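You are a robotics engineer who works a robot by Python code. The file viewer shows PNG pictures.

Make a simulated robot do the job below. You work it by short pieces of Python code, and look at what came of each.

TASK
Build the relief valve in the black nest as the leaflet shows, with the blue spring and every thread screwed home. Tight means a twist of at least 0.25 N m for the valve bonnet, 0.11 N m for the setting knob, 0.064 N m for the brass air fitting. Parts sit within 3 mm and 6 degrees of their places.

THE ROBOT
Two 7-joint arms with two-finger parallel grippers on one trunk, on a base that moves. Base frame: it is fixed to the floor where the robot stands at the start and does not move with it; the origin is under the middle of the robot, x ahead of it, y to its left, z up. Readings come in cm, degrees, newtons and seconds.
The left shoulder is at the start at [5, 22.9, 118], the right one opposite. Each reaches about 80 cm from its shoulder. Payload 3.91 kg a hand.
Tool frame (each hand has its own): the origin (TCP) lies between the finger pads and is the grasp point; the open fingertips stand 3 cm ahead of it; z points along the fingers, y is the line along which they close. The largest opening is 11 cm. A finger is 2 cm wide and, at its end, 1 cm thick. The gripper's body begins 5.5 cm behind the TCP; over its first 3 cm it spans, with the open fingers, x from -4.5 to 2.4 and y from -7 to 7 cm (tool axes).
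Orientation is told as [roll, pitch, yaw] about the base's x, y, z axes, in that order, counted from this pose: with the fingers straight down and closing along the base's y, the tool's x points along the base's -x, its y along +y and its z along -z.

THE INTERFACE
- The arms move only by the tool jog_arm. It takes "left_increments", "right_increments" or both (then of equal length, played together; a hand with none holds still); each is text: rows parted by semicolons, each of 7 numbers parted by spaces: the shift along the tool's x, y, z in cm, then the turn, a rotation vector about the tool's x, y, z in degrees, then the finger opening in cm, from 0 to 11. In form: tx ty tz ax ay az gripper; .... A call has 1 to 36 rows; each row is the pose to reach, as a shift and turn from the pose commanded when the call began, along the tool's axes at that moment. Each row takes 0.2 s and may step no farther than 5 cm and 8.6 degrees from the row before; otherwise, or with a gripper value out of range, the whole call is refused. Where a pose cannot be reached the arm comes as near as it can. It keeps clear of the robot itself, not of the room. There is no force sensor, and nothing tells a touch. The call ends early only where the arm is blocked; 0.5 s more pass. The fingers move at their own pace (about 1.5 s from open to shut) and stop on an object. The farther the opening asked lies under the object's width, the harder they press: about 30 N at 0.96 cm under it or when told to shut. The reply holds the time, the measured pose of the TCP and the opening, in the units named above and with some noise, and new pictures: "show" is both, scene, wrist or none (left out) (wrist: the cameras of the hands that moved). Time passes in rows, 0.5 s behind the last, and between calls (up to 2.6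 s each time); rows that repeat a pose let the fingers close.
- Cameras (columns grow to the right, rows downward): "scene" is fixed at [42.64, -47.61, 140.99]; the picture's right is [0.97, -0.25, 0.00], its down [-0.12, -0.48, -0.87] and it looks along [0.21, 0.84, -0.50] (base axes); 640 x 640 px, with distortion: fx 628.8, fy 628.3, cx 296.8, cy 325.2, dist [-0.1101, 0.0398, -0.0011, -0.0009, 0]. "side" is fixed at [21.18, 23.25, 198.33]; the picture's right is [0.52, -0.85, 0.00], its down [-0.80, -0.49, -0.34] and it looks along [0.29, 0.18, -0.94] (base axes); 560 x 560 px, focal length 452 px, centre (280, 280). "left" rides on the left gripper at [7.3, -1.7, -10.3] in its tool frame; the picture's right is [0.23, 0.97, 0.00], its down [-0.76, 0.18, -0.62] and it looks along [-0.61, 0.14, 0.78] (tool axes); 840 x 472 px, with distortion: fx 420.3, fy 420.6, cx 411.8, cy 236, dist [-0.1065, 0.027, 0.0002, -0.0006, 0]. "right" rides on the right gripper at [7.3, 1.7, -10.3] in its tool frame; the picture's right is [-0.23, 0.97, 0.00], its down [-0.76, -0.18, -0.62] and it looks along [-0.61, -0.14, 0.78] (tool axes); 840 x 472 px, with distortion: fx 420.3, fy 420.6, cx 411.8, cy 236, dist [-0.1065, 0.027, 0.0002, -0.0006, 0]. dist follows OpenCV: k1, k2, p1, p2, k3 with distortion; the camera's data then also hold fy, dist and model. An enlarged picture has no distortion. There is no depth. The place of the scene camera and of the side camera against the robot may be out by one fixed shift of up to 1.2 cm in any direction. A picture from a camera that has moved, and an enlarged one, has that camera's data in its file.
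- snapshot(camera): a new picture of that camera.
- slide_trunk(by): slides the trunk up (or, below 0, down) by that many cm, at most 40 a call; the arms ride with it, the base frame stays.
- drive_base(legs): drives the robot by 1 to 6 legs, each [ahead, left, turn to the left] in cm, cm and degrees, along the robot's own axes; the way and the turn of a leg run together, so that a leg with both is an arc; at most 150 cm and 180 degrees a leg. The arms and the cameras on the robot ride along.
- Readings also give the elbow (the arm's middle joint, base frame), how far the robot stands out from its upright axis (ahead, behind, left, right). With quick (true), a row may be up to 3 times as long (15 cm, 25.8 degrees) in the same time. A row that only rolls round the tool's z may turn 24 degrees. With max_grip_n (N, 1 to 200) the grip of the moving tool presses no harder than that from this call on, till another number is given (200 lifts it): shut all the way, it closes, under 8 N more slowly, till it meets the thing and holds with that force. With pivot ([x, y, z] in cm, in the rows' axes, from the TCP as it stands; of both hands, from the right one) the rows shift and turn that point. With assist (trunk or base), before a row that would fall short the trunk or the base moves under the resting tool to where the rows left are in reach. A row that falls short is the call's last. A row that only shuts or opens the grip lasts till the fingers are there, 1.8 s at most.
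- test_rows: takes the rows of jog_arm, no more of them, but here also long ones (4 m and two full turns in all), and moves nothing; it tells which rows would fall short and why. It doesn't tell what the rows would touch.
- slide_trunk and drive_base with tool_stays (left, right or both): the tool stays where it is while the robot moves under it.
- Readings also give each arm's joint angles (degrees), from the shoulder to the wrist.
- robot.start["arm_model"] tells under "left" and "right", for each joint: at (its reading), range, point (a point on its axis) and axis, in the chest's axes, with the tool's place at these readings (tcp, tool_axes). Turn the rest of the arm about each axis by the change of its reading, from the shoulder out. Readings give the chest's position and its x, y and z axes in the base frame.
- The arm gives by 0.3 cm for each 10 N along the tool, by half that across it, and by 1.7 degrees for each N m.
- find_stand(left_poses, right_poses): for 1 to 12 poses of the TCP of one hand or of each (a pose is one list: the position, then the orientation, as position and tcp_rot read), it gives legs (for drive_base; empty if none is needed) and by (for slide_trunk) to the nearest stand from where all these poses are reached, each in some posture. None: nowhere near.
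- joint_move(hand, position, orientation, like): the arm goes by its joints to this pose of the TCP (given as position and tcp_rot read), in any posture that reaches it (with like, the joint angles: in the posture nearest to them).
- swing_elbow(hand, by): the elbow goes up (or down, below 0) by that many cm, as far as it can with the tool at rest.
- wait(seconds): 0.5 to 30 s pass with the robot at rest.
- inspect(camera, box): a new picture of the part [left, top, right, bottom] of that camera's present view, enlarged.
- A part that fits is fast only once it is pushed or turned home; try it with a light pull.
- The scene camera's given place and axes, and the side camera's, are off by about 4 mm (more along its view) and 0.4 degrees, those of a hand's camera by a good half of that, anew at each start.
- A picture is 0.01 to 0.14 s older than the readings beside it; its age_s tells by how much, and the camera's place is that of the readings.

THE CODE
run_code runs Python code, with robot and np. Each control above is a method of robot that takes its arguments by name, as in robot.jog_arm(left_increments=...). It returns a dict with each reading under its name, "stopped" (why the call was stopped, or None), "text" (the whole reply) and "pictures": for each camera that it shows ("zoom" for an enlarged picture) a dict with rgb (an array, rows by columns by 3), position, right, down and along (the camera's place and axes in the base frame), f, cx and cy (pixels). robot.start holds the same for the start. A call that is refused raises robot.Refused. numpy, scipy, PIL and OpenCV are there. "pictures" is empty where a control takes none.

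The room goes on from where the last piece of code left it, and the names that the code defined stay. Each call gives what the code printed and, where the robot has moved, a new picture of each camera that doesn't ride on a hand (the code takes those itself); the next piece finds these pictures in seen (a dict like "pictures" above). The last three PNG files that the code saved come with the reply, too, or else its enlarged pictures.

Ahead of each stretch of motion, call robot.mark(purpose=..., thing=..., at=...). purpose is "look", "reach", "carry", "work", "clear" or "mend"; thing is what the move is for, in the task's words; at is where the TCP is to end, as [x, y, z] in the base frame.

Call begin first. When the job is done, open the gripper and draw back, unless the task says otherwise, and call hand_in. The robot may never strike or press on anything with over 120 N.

Request:
begin()

```text
The code runs in /workdir/runs/start0.
clock: 0.0
left_position: [31.51, 27.27, 116.44]
left_tcp_rot: [0.0, 0.0, 0.1]
left_opening: 11.01
left_joint angles: [-14.2, 120.6, 40.1, 124.3, -52.8, 90.6, -130.9]
left_elbow: [10.79, 48.83, 134.14]
right_position: [35.18, -2.64, 111.15]
right_tcp_rot: [-0.1, 0.0, 0.0]
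right_opening: 11.0
right_joint angles: [98.4, 20.3, -75.9, 110.1, -76.5, 103.0, -87.7]
right_elbow: [34.5, -31.8, 122.81]
trunk travel left (down, up): [-40.0, 10.3]
robot x, y, heading: [-0.04, -0.06, -0.0]
stands out: [40.9, 29.5, 56.2, 37.8]
chest position: [0.02, 0.08, 118.02]
chest axes: [[1.0, 0.0, 0.0], [0.0, 1.0, 0.0], [0.0, 0.0, 1.0]]
at 0 s; pictures: scene, side
```

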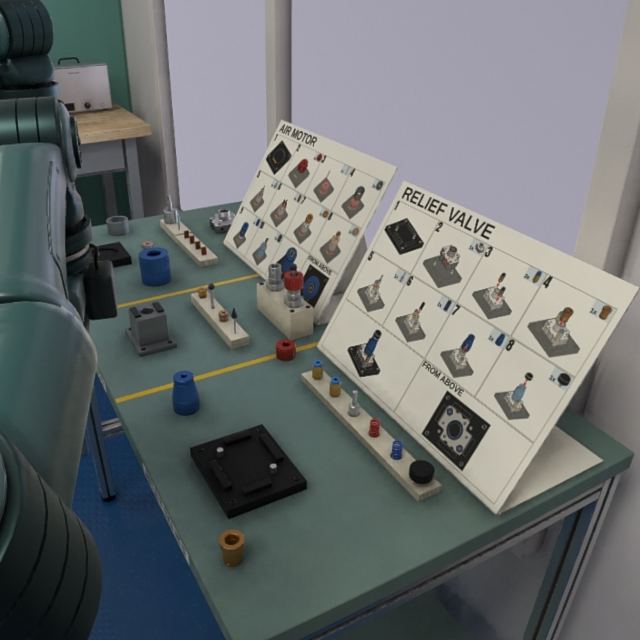

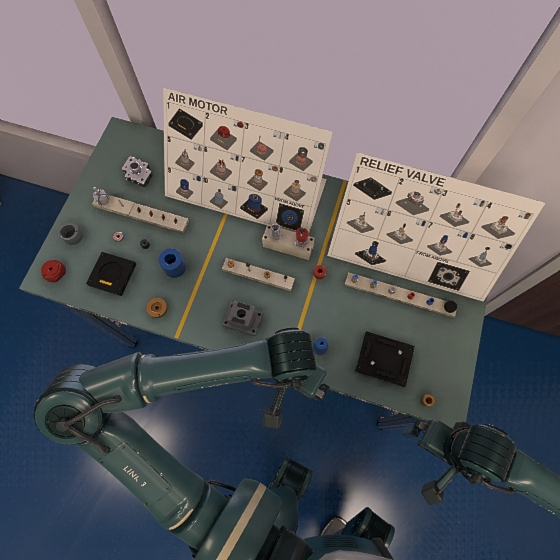

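```python
print(robot.start.keys())
for k,v in robot.start.items():
    if k not in('pictures','text'): print(k,v)
from PIL import Image
def sv(p,n): Image.fromarray(p['rgb']).save(n)
r=robot.inspect(camera='scene',box=[310,170,640,520]); sv(r['pictures']['zoom'],'a.png'); print({k:v for k,v in r['pictures']['zoom'].items() if k!='rgb'}, r['pictures']['zoom']['rgb'].shape)
r=robot.inspect(camera='side',box=[325,145,550,310]); sv(r['pictures']['zoom'],'b.png')
```

```text
dict_keys(['stopped', 'text', 'clock', 'left_position', 'left_tcp_rot', 'left_opening', 'left_joint angles', 'left_elbow', 'right_position', 'right_tcp_rot', 'right_opening', 'right_joint angles', 'right_elbow', 'trunk travel left (down, up)', 'robot x, y, heading', 'stands out', 'chest position', 'chest axes', 'pictures', 'arm_model'])
stopped None
clock 0.0
left_position [31.51, 27.27, 116.44]
left_tcp_rot [0.0, 0.0, 0.1]
left_opening 11.01
left_joint angles [-14.2, 120.6, 40.1, 124.3, -52.8, 90.6, -130.9]
left_elbow [10.79, 48.83, 134.14]
right_position [35.18, -2.64, 111.15]
right_tcp_rot [-0.1, 0.0, 0.0]
right_opening 11.0
right_joint angles [98.4, 20.3, -75.9, 110.1, -76.5, 103.0, -87.7]
right_elbow [34.5, -31.8, 122.81]
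trunk travel left (down, up) [-40.0, 10.3]
robot x, y, heading [-0.04, -0.06, -0.0]
stands out [40.9, 29.5, 56.2, 37.8]
chest position [0.02, 0.08, 118.02]
chest axes [[1.0, 0.0, 0.0], [0.0, 1.0, 0.0], [0.0, 0.0, 1.0]]
arm_model {'left': {'at': [-14.2, 120.57, 40.09, 124.32, -52.82, 90.61, -130.86], 'range': [[-66.0, 170.0], [-23.0, 147.0], [-147.0, 147.0], [2.0, 144.0], [-164.0, 164.0], [-115.0, 115.0], [-172.0, 172.0]], 'point': [[5.0, 16.46, 0.0], [5.0, 22.9, 0.0], [6.16, 30.91, 4.58], [10.62, 48.94, 15.98], [18.1, 42.73, 17.3], [31.46, 27.31, 17.52], [31.46, 27.31, 12.02]], 'axis': [[0.0, -1.0, 0.0], [0.9694, 0.0, -0.2454], [-0.1248, -0.8611, -0.493], [0.4626, 0.3891, -0.7966], [-0.6545, 0.756, -0.0109], [0.756, 0.6546, 0.0001], [-0.0002, 0.0002, 1.0]], 'slides': [False, False, False, False, False, False, False], 'tcp': [31.46, 27.31, -1.48], 'tool_axes': [[-1.0, -0.0005, -0.0002], [-0.0005, 1.0, -0.0002], [0.0002, -0.0002, -1.0]]}, 'right': {'at': [98.37, 20.32, -75.93, 110.07, -76.5, 102.97, -87.68], 'range': [[-66.0, 170.0], [-23.0, 147.0], [-147.0, 147.0], [2.0, 144.0], [-164.0, 164.0], [-115.0, 115.0], [-172.0, 172.0]], 'point': [[5.0, -16.46, 0.0], [5.0, -22.9, 0.0], [13.63, -26.13, 1.27], [34.36, -31.85, 4.81], [35.93, -22.53, 7.43], [35.15, -2.67, 12.02], [35.15, -2.66, 6.52]], 'axis': [[0.0, -1.0, 0.0], [0.1455, 0.0, -0.9894], [0.9278, -0.3473, 0.1365], [-0.2247, -0.228, 0.9474], [-0.0386, 0.9736, 0.2251], [-0.9992, -0.0396, -0.0001], [0.0, 0.0007, -1.0]], 'slides': [False, False, False, False, False, False, False], 'tcp': [35.15, -2.65, -6.98], 'tool_axes': [[-1.0, 0.0009, 0.0], [0.0009, 1.0, 0.0007], [0.0, 0.0007, -1.0]]}}
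{'position': array([ 42.64, -47.61, 140.99]), 'right': array([ 0.969 , -0.2471,  0.    ]), 'down': array([-0.1227, -0.481 , -0.8681]), 'along': array([ 0.2145,  0.8412, -0.4964]), 'f': 1103.1, 'cx': 0.1, 'cy': 282.4, 'age_s': 0.044} (640, 640, 3)
at 0 s; pictures: a.png, b.png
```

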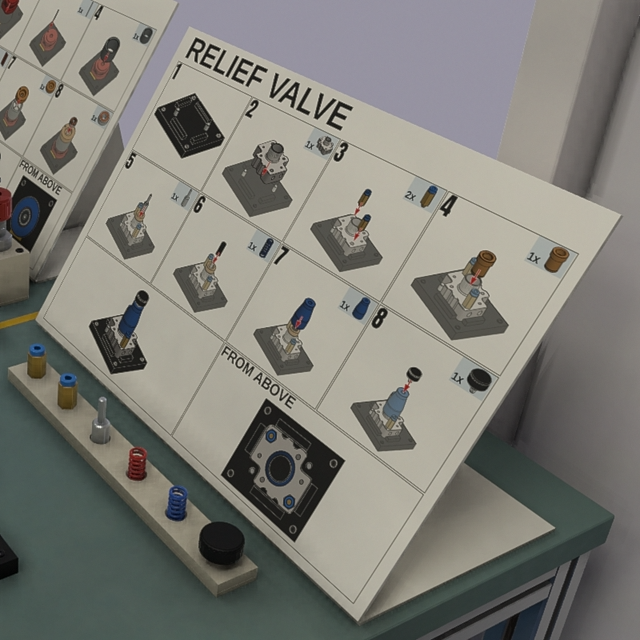

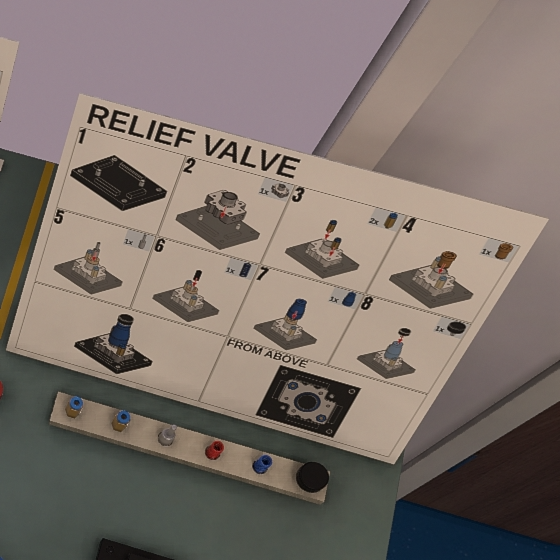

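```python
def zoom(cam,box,n=None):
    p=robot.inspect(camera=cam,box=[int(b) for b in box])['pictures']['zoom']
    if n: sv(p,n)
    return p
def montage(ps,n,cols=2):
    ims=[p['rgb'] if isinstance(p,dict) else p for p in ps]
    h=max(i.shape[0] for i in ims);w=max(i.shape[1] for i in ims)
    rows=(len(ims)+cols-1)//cols
    M=np.zeros((rows*h,cols*w,3),np.uint8)
    for k,i in enumerate(ims): M[(k//cols)*h:(k//cols)*h+i.shape[0],(k%cols)*w:(k%cols)*w+i.shape[1]]=i
    Image.fromarray(M).save(n)
montage([zoom('scene',b) for b in ([375,200,445,270],[420,225,495,300],[465,255,540,330],[525,290,620,385])],'a.png')
montage([zoom('scene',b) for b in ([350,255,420,325],[390,285,460,355],[435,315,510,390],[485,350,575,440])],'b.png')
montage([zoom('scene',b) for b in ([335,315,405,385],[415,385,500,470])]+[zoom('side',b) for b in ([345,230,395,280],[425,250,475,300])],'c.png')
```

```text
at 0 s; pictures: a.png, b.png, c.png
```

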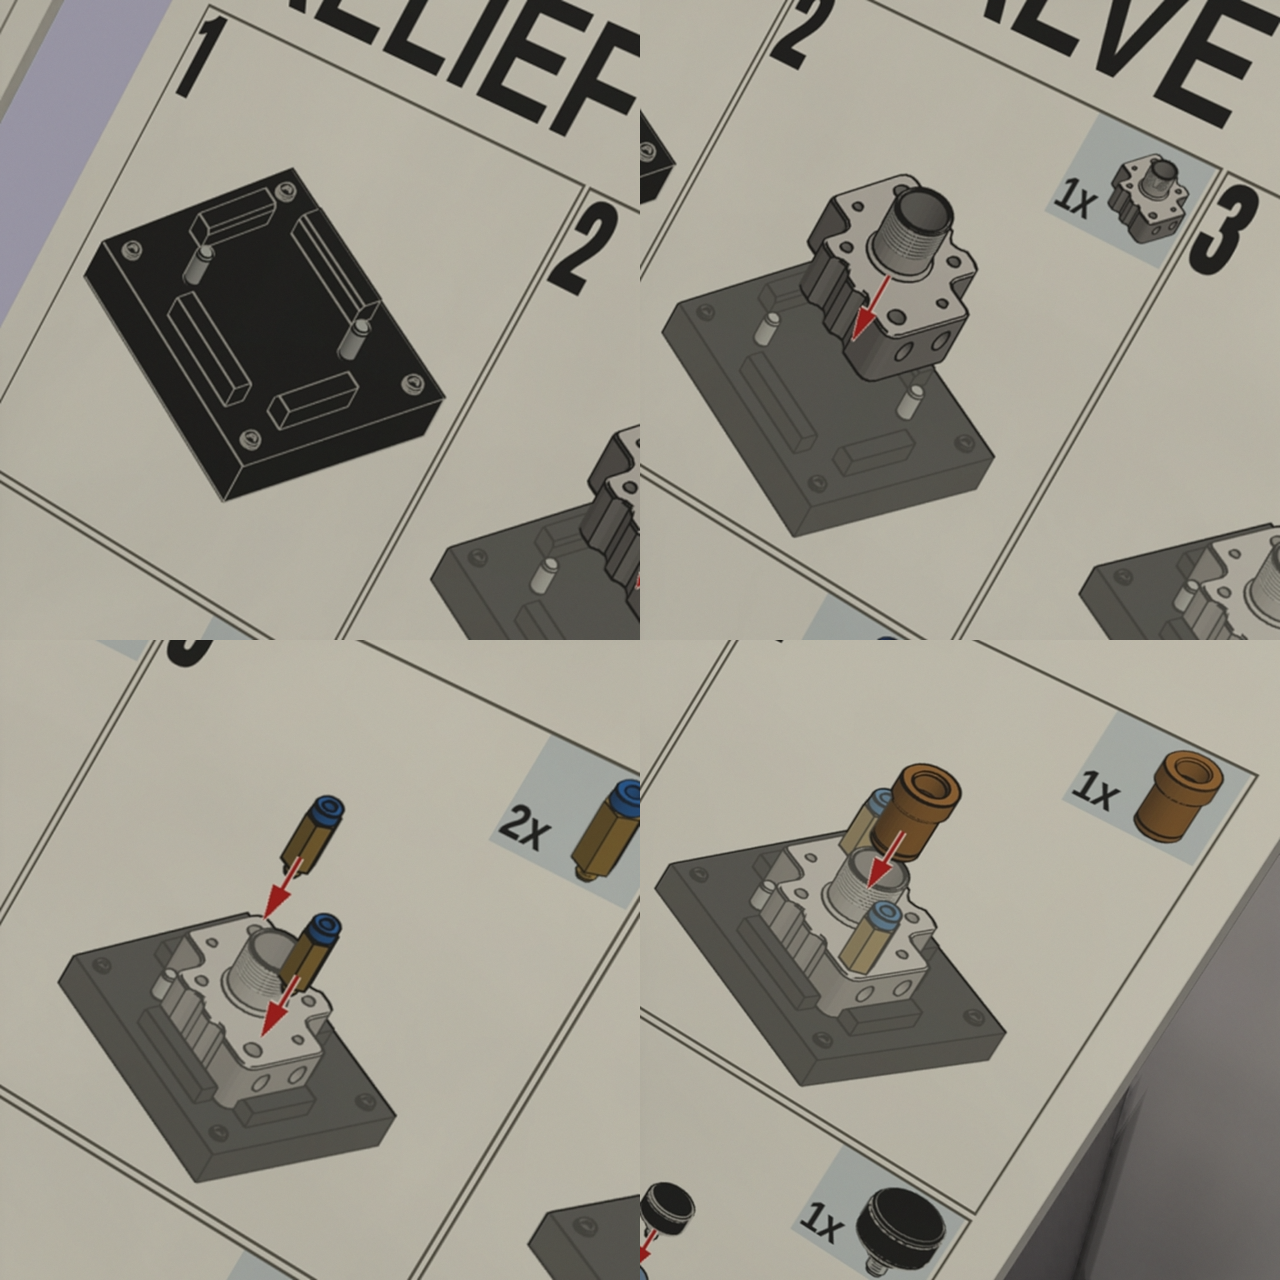

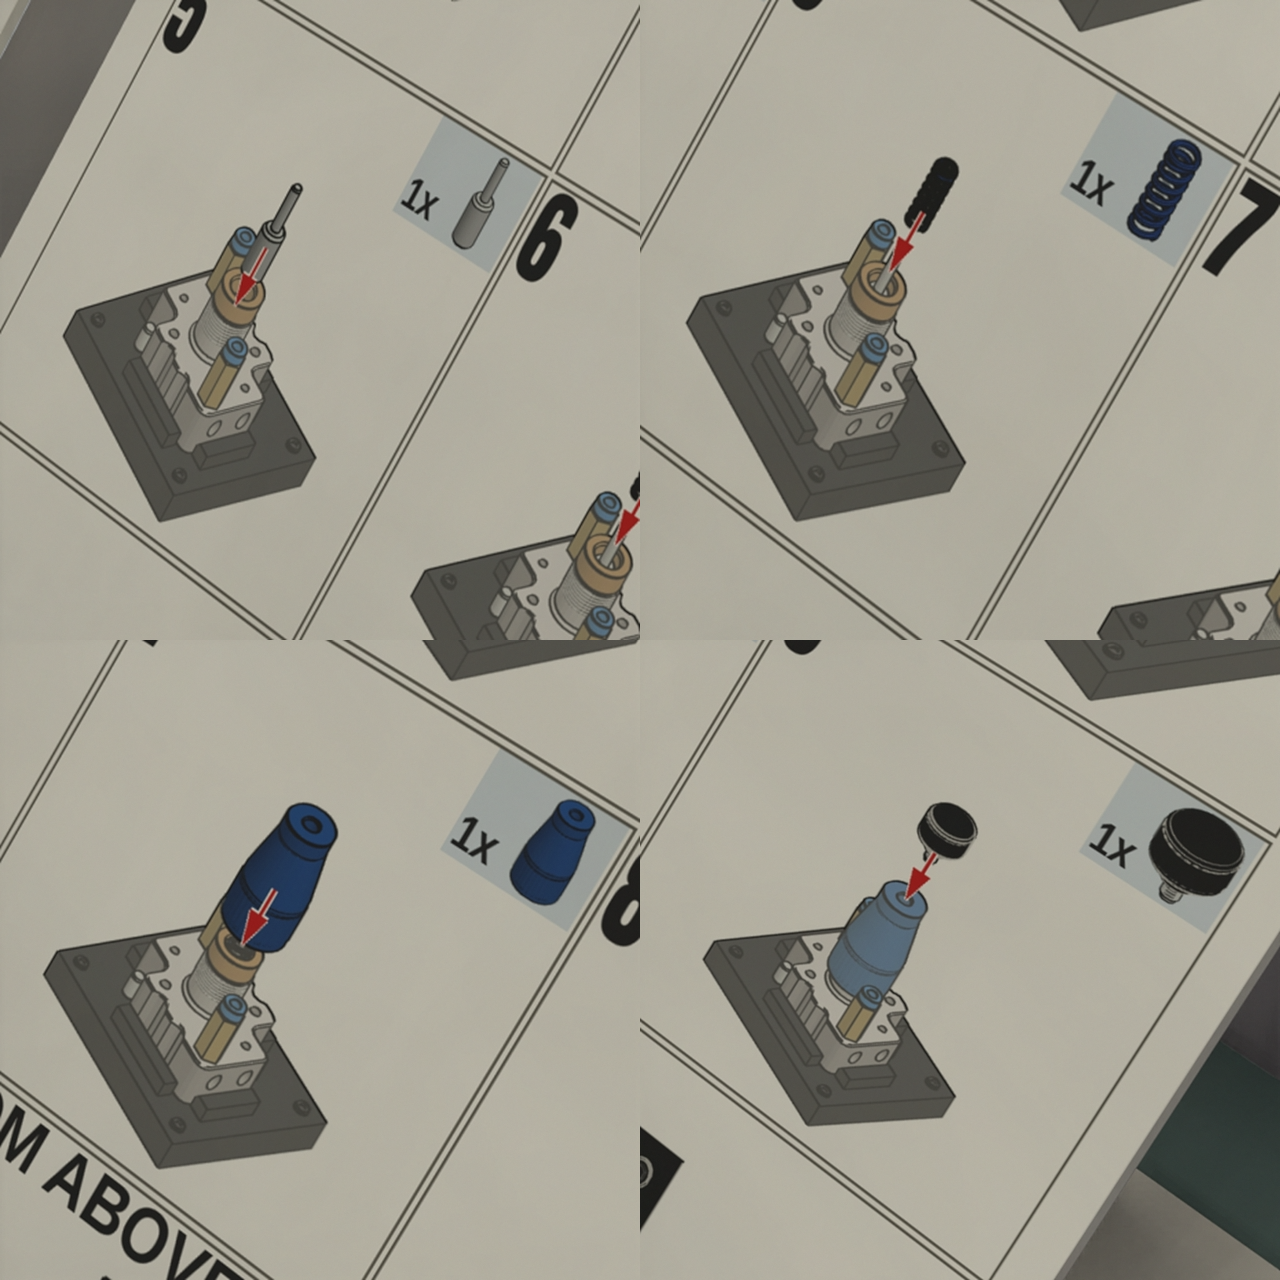

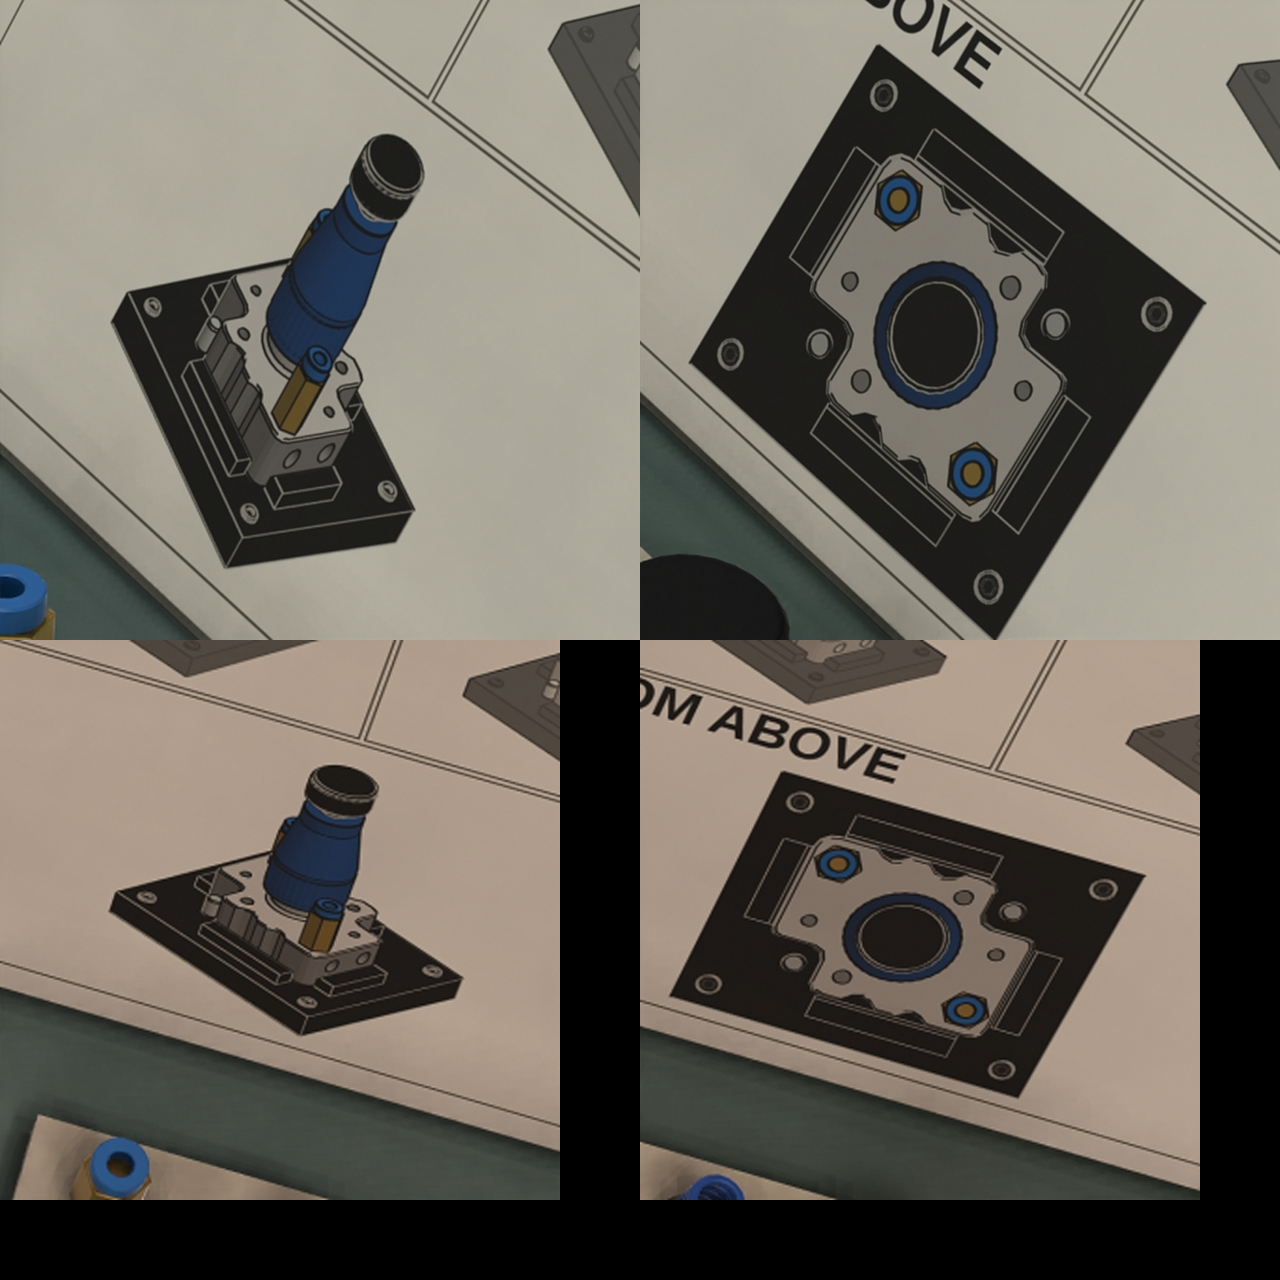

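```python
montage([zoom('side',b) for b in ([20,130,200,310],[110,145,165,200],[200,220,340,360],[300,260,470,430])],'a.png')
montage([zoom('scene',b) for b in ([70,190,250,370],[195,190,255,250],[180,415,320,555],[290,345,450,505])],'b.png')
```

```text
at 0 s; pictures: a.png, b.png
```

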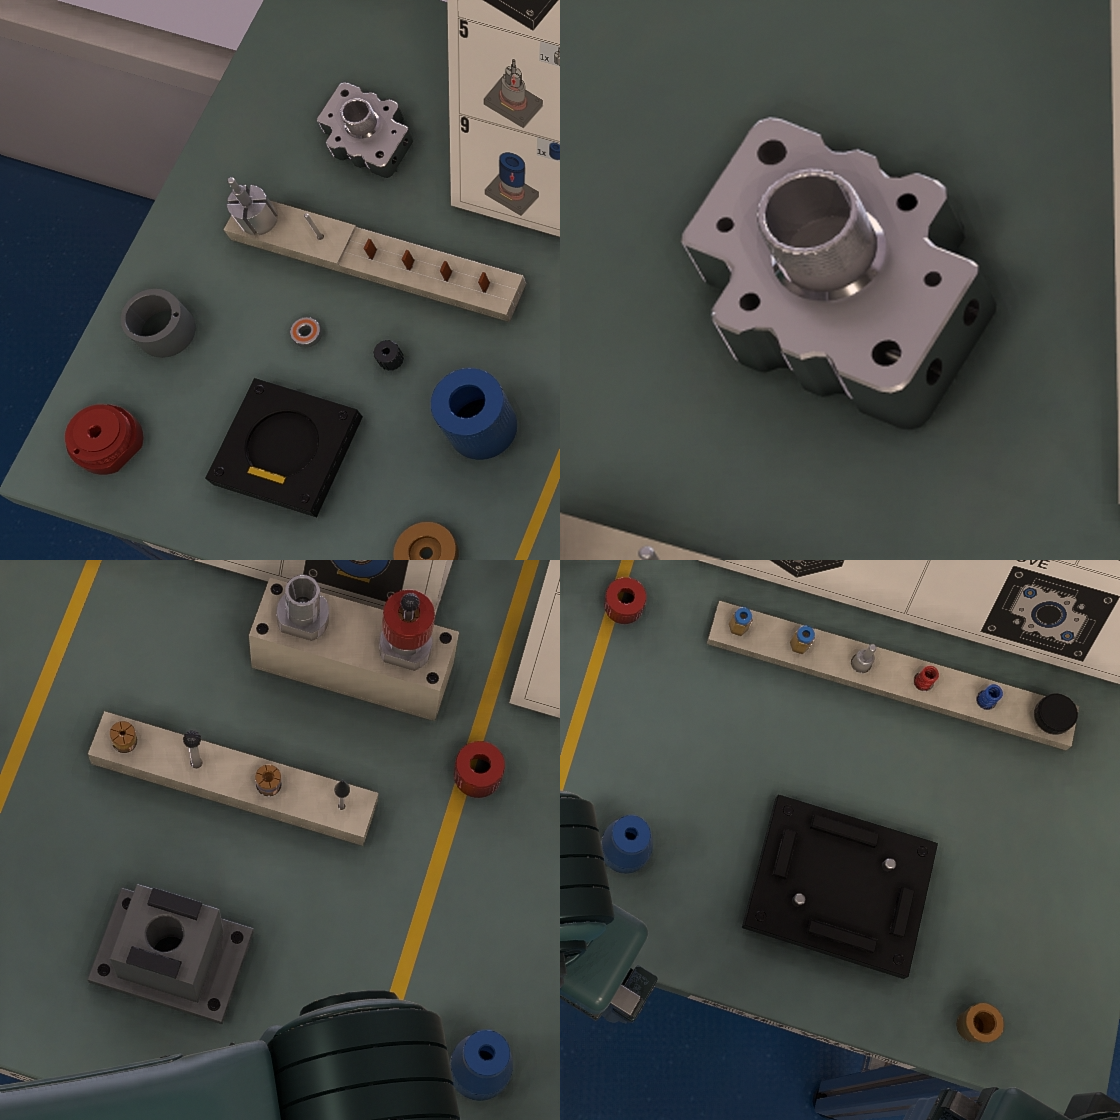

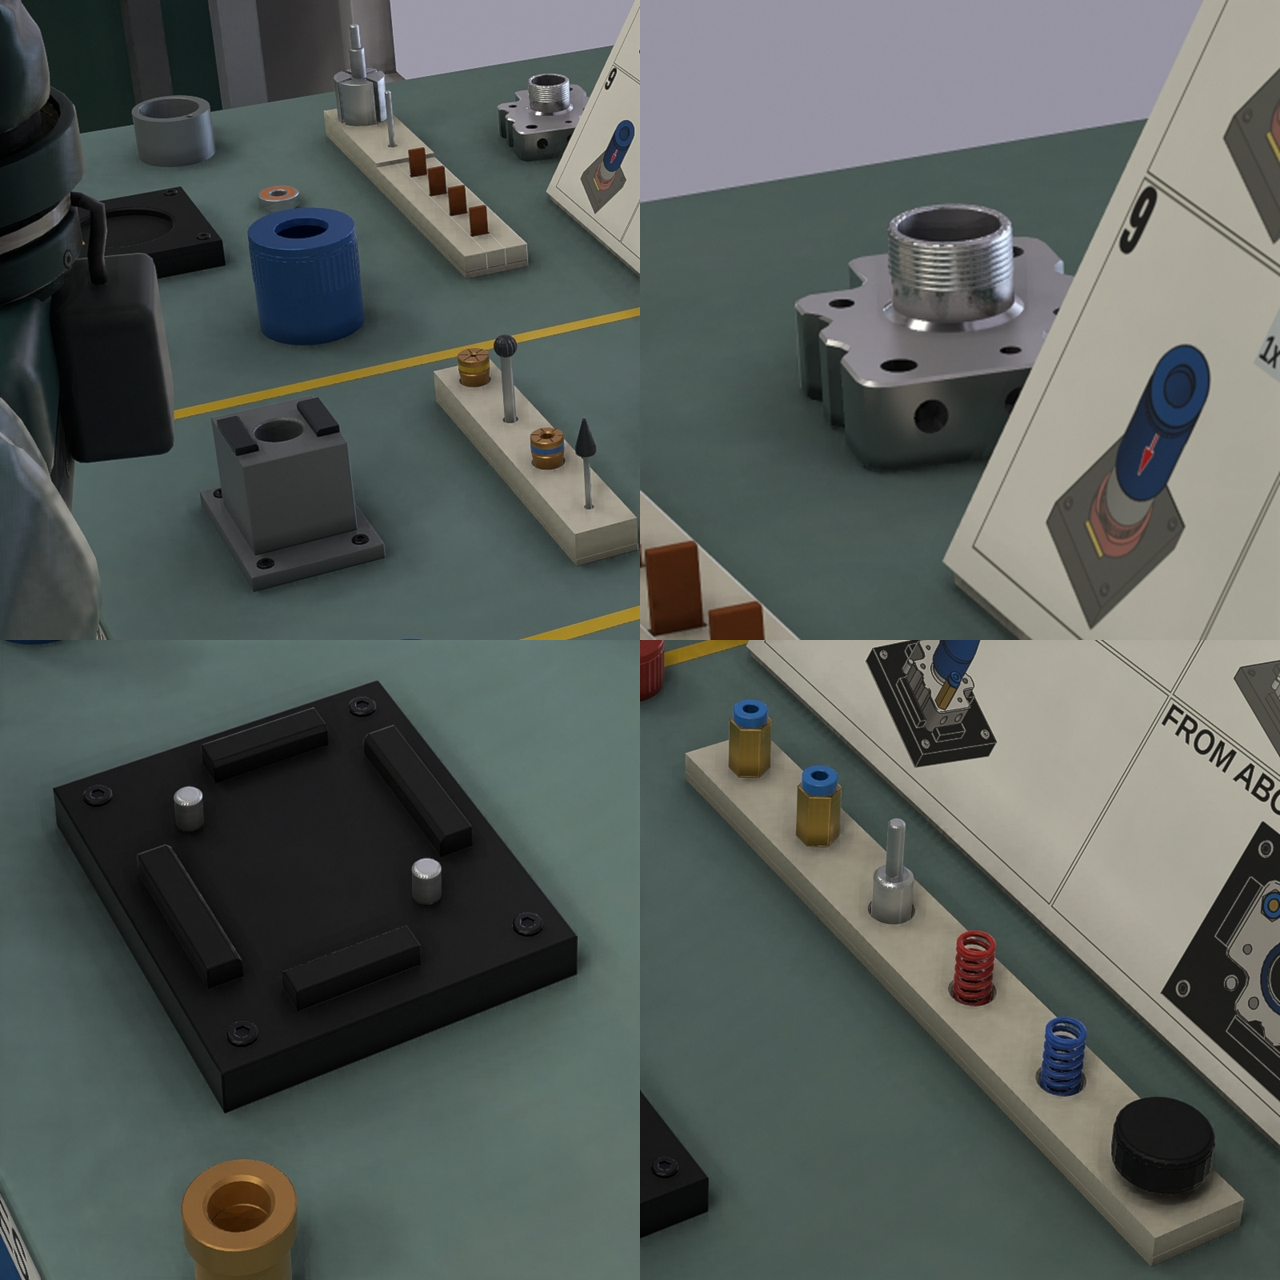

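```python
P0={}
for c in ('scene','side','left','right'):
    P0[c]=robot.snapshot(camera=c)['pictures'][c]
    print(c,{k:v for k,v in P0[c].items() if k!='rgb'})
sv(P0['left'],'a.png'); sv(P0['right'],'b.png')
```

```text
scene {'position': array([ 42.64, -47.61, 140.99]), 'right': array([ 0.969 , -0.2471,  0.    ]), 'down': array([-0.1227, -0.481 , -0.8681]), 'along': array([ 0.2145,  0.8412, -0.4964]), 'f': 628.8, 'cx': 296.8, 'cy': 325.2, 'fy': 628.3, 'dist': array([-0.1101,  0.0398, -0.0011, -0.0009,  0.    ]), 'model': 'radial', 'age_s': 0.044}
side {'position': array([ 21.18,  23.25, 198.33]), 'right': array([ 0.5244, -0.8515,  0.    ]), 'down': array([-0.802 , -0.4939, -0.336 ]), 'along': array([ 0.2861,  0.1762, -0.9419]), 'f': 452.0, 'cx': 280.0, 'cy': 280.0, 'age_s': 0.082}
left {'position': array([ 24.18,  25.6 , 126.68]), 'right': array([-0.2274,  0.9738, -0.0011]), 'down': array([0.7604, 0.1783, 0.6245]), 'along': array([ 0.6084,  0.1412, -0.781 ]), 'f': 420.3, 'cx': 411.8, 'cy': 236.0, 'fy': 420.6, 'dist': array([-0.1065,  0.027 ,  0.0002, -0.0006,  0.    ]), 'model': 'radial', 'age_s': 0.03}
right {'position': array([ 27.91,  -1.01, 121.28]), 'right': array([0.2277, 0.9737, 0.0023]), 'down': array([ 0.7611, -0.1794,  0.6233]), 'along': array([ 0.6073, -0.1402, -0.782 ]), 'f': 420.3, 'cx': 411.8, 'cy': 236.0, 'fy': 420.6, 'dist': array([-0.1065,  0.027 ,  0.0002, -0.0006,  0.    ]), 'model': 'radial', 'age_s': 0.044}
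at 0 s; pictures: a.png, b.png
```

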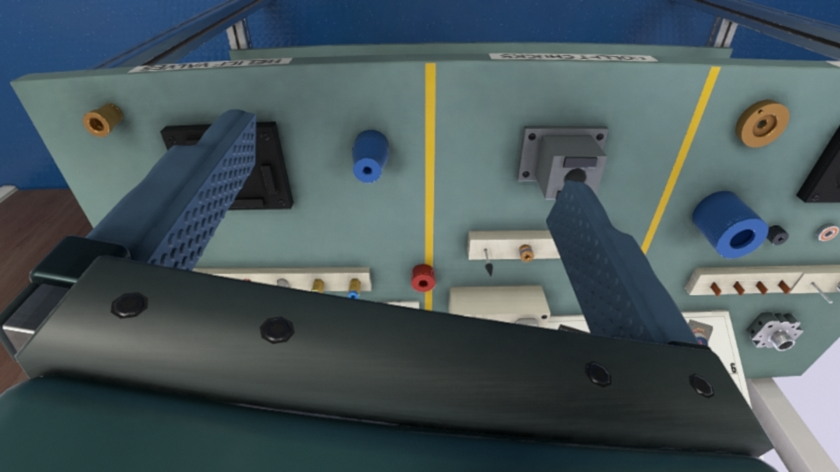

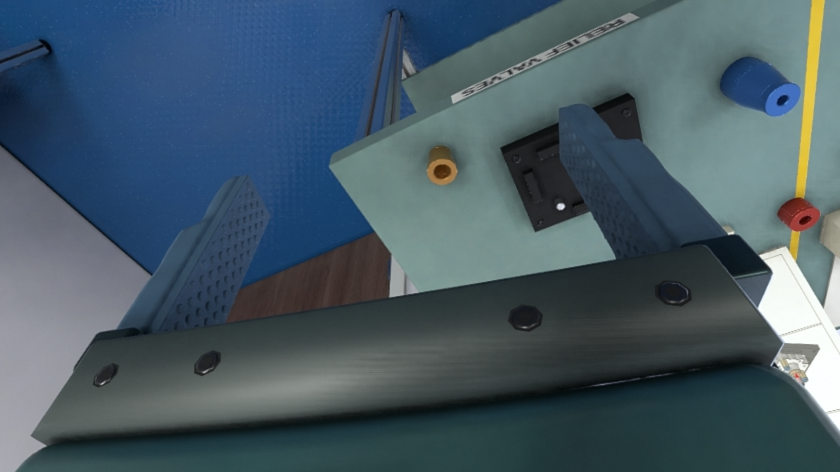

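```python
import cv2
from scipy.spatial.transform import Rotation as Rot
from PIL import ImageDraw
np.set_printoptions(precision=3,suppress=True,linewidth=160)
def KD(p):
    K=np.array([[p['f'],0,p['cx']],[0,p.get('fy',p['f']),p['cy']],[0,0,1.]]); return K,np.array(p.get('dist',np.zeros(5)),float)
def Rc(p): return np.array([p['right'],p['down'],p['along']],float)
def ray(p,u,v):
    K,D=KD(p); x=cv2.undistortPointsIter(np.array([[[u,v]]],float),K,D,None,None,(3,50,1e-9))[0,0]
    d=Rc(p).T@np.array([x[0],x[1],1]); return np.array(p['position'],float),d/np.linalg.norm(d)
def proj(p,X):
    X=np.atleast_2d(np.array(X,float)); K,D=KD(p); c=(X-p['position'])@Rc(p).T
    return cv2.projectPoints(c,np.zeros(3),np.zeros(3),K,D)[0][:,0,:]
def onz(p,u,v,z):
    o,d=ray(p,u,v); return o+d*(z-o[2])/d[2]
def tri(*obs):
    A=np.zeros((3,3));b=np.zeros(3);rs=[ray(*o) for o in obs]
    for o,d in rs: M=np.eye(3)-np.outer(d,d);A+=M;b+=M@o
    X=np.linalg.solve(A,b); return X,np.array([np.linalg.norm(np.cross(X-o,d)) for o,d in rs])
def grid(p,step=50):
    im=Image.fromarray(p['rgb'] if isinstance(p,dict) else p).copy(); d=ImageDraw.Draw(im)
    for x in range(0,im.width,step): d.line([x,0,x,6],fill=(255,255,0)); d.text((x+2,6),str(x),fill=(255,255,0))
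    for y in range(step,im.height,step): d.line([0,y,6,y],fill=(255,255,0)); d.text((8,y-5),str(y),fill=(255,255,0))
    return np.array(im)
def gam(p,g=0.55):
    a=p['rgb'] if isinstance(p,dict) else p
    return (255*(a/255.)**g).astype(np.uint8)
Z={}
Z['n1']=zoom('scene',[185,405,315,535]); Z['n2']=zoom('side',[350,322,422,394])
Image.fromarray(gam(Z['n1'])).save('a.png');Image.fromarray(gam(Z['n2'])).save('b.png')
Z['n3']=zoom('right',[480,80,660,250]);Image.fromarray(gam(Z['n3'])).save('c.png')
print(Z['n3']['rgb'].shape)
```

```text
(475, 840, 3)
at 0 s; pictures: a.png, b.png, c.png
```

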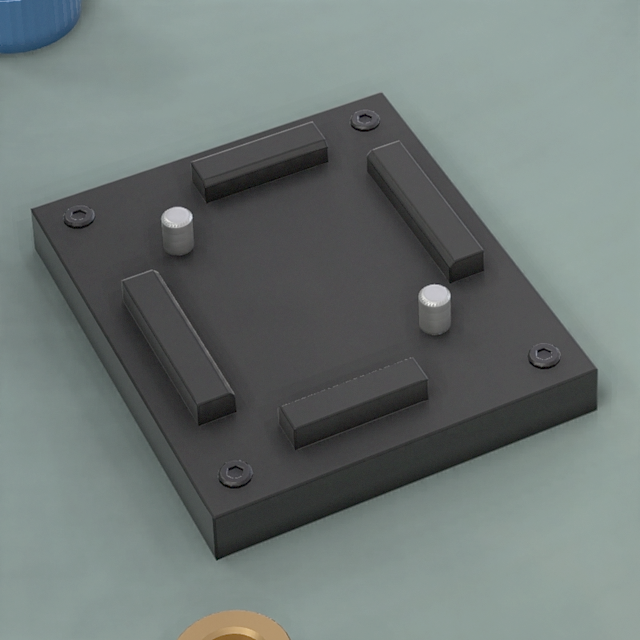

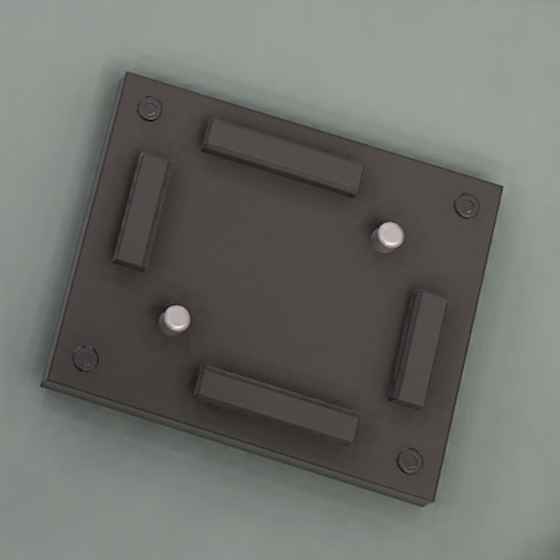

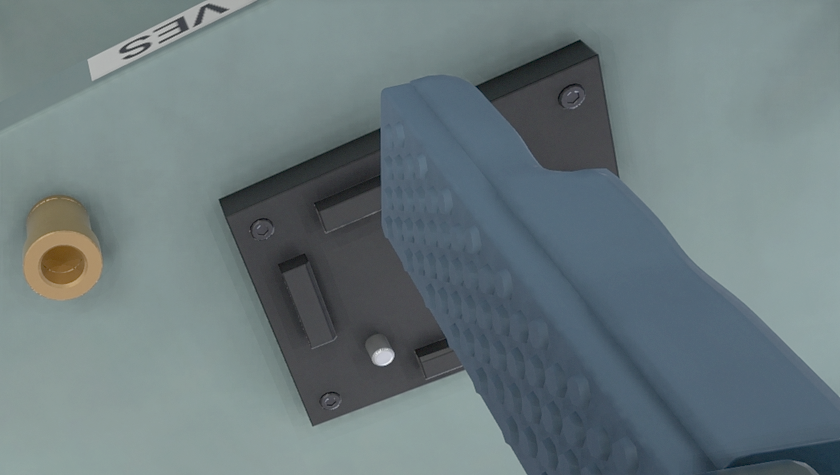

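```python
n1,n2,n3=Z['n1'],Z['n2'],Z['n3']
pts={'NL':[(n1,32,210),(n2,47,380),(n3,598,55)],'FL':[(n1,382,93),(n2,127,72)],'FR':[(n1,597,369),(n2,503,186),(n3,313,425)],'NR':[(n1,215,516),(n2,434,501),(n3,226,216)],
'pinNL':[(n1,177,215),(n2,177,318)],'pinFR':[(n1,435,294),(n2,390,235),(n3,383,356)],
'sNL':[(n1,78,215),(n2,86,358),(n3,572,96)],'sFL':[(n1,365,119),(n2,149,108)],'sFR':[(n1,545,354),(n2,467,205),(n3,330,401)],'sNR':[(n1,235,472),(n2,410,461),(n3,262,229)],
'NRb':[(n1,218,559),(n3,219,199)]}
for k,v in pts.items():
    print(k,*tri(*v), tri(*v[:2])[0], tri(v[0],v[-1])[0])
Z['r1']=zoom('scene',[295,350,385,440]); Z['r2']=zoom('side',[340,260,410,330]); Z['r3']=zoom('scene',[360,410,450,500]); Z['r4']=zoom('side',[395,270,465,340])
montage([Z[k] for k in('r1','r2','r3','r4')],'a.png')
Z['s1']=zoom('scene',[200,515,265,580]); Z['s2']=zoom('side',[408,380,448,420]); Z['b1']=zoom('scene',[155,360,220,425]); Z['b2']=zoom('side',[300,325,340,365])
montage([Z[k] for k in('s1','s2','b1','b2')],'b.png')
Z['v1']=zoom('scene',[195,190,255,250]); Z['v2']=zoom('side',[110,145,165,200]); Z['v3']=zoom('left',[730,300,830,360]); Z['b3']=zoom('left',[320,120,430,190])
montage([Z[k] for k in('v1','v2','v3','b3')],'c.png')
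```

```text
NL [44.592 15.619 86.901] [0.448 0.329 0.705] [44.632 15.949 87.209] [44.277 14.74  87.825]
FL [54.664 18.441 87.233] [0.008 0.008] [54.664 18.441 87.233] [54.664 18.441 87.233]
FR [57.598  6.175 86.9  ] [0.437 0.313 0.695] [57.689  6.481 87.19 ] [57.239  5.755 87.377]
NR [47.535  3.655 87.06 ] [0.381 0.336 0.666] [47.672  3.984 87.216] [47.287  3.244 87.572]
pinNL [48.223 13.485 88.332] [0.009 0.009] [48.223 13.485 88.332] [48.223 13.485 88.332]
pinFR [54.014  8.653 87.959] [0.461 0.32  0.718] [54.094  8.986 88.251] [53.668  8.139 88.519]
sNL [45.758 14.907 87.059] [0.463 0.353 0.738] [45.813 15.243 87.389] [45.401 14.054 87.956]
sFL [53.952 17.291 87.356] [0.006 0.006] [53.952 17.291 87.356] [53.952 17.291 87.356]
sFR [56.429  6.876 87.021] [0.445 0.324 0.71 ] [56.517  7.205 87.294] [56.072  6.411 87.544]
sNR [48.232  4.827 87.145] [0.379 0.349 0.672] [48.35   5.174 87.299] [47.962  4.363 87.709]
NRb [47.297  3.213 86.234] [0.427 0.427] [47.297  3.213 86.234] [47.297  3.213 86.234]
at 0 s; pictures: a.png, b.png, c.png
```

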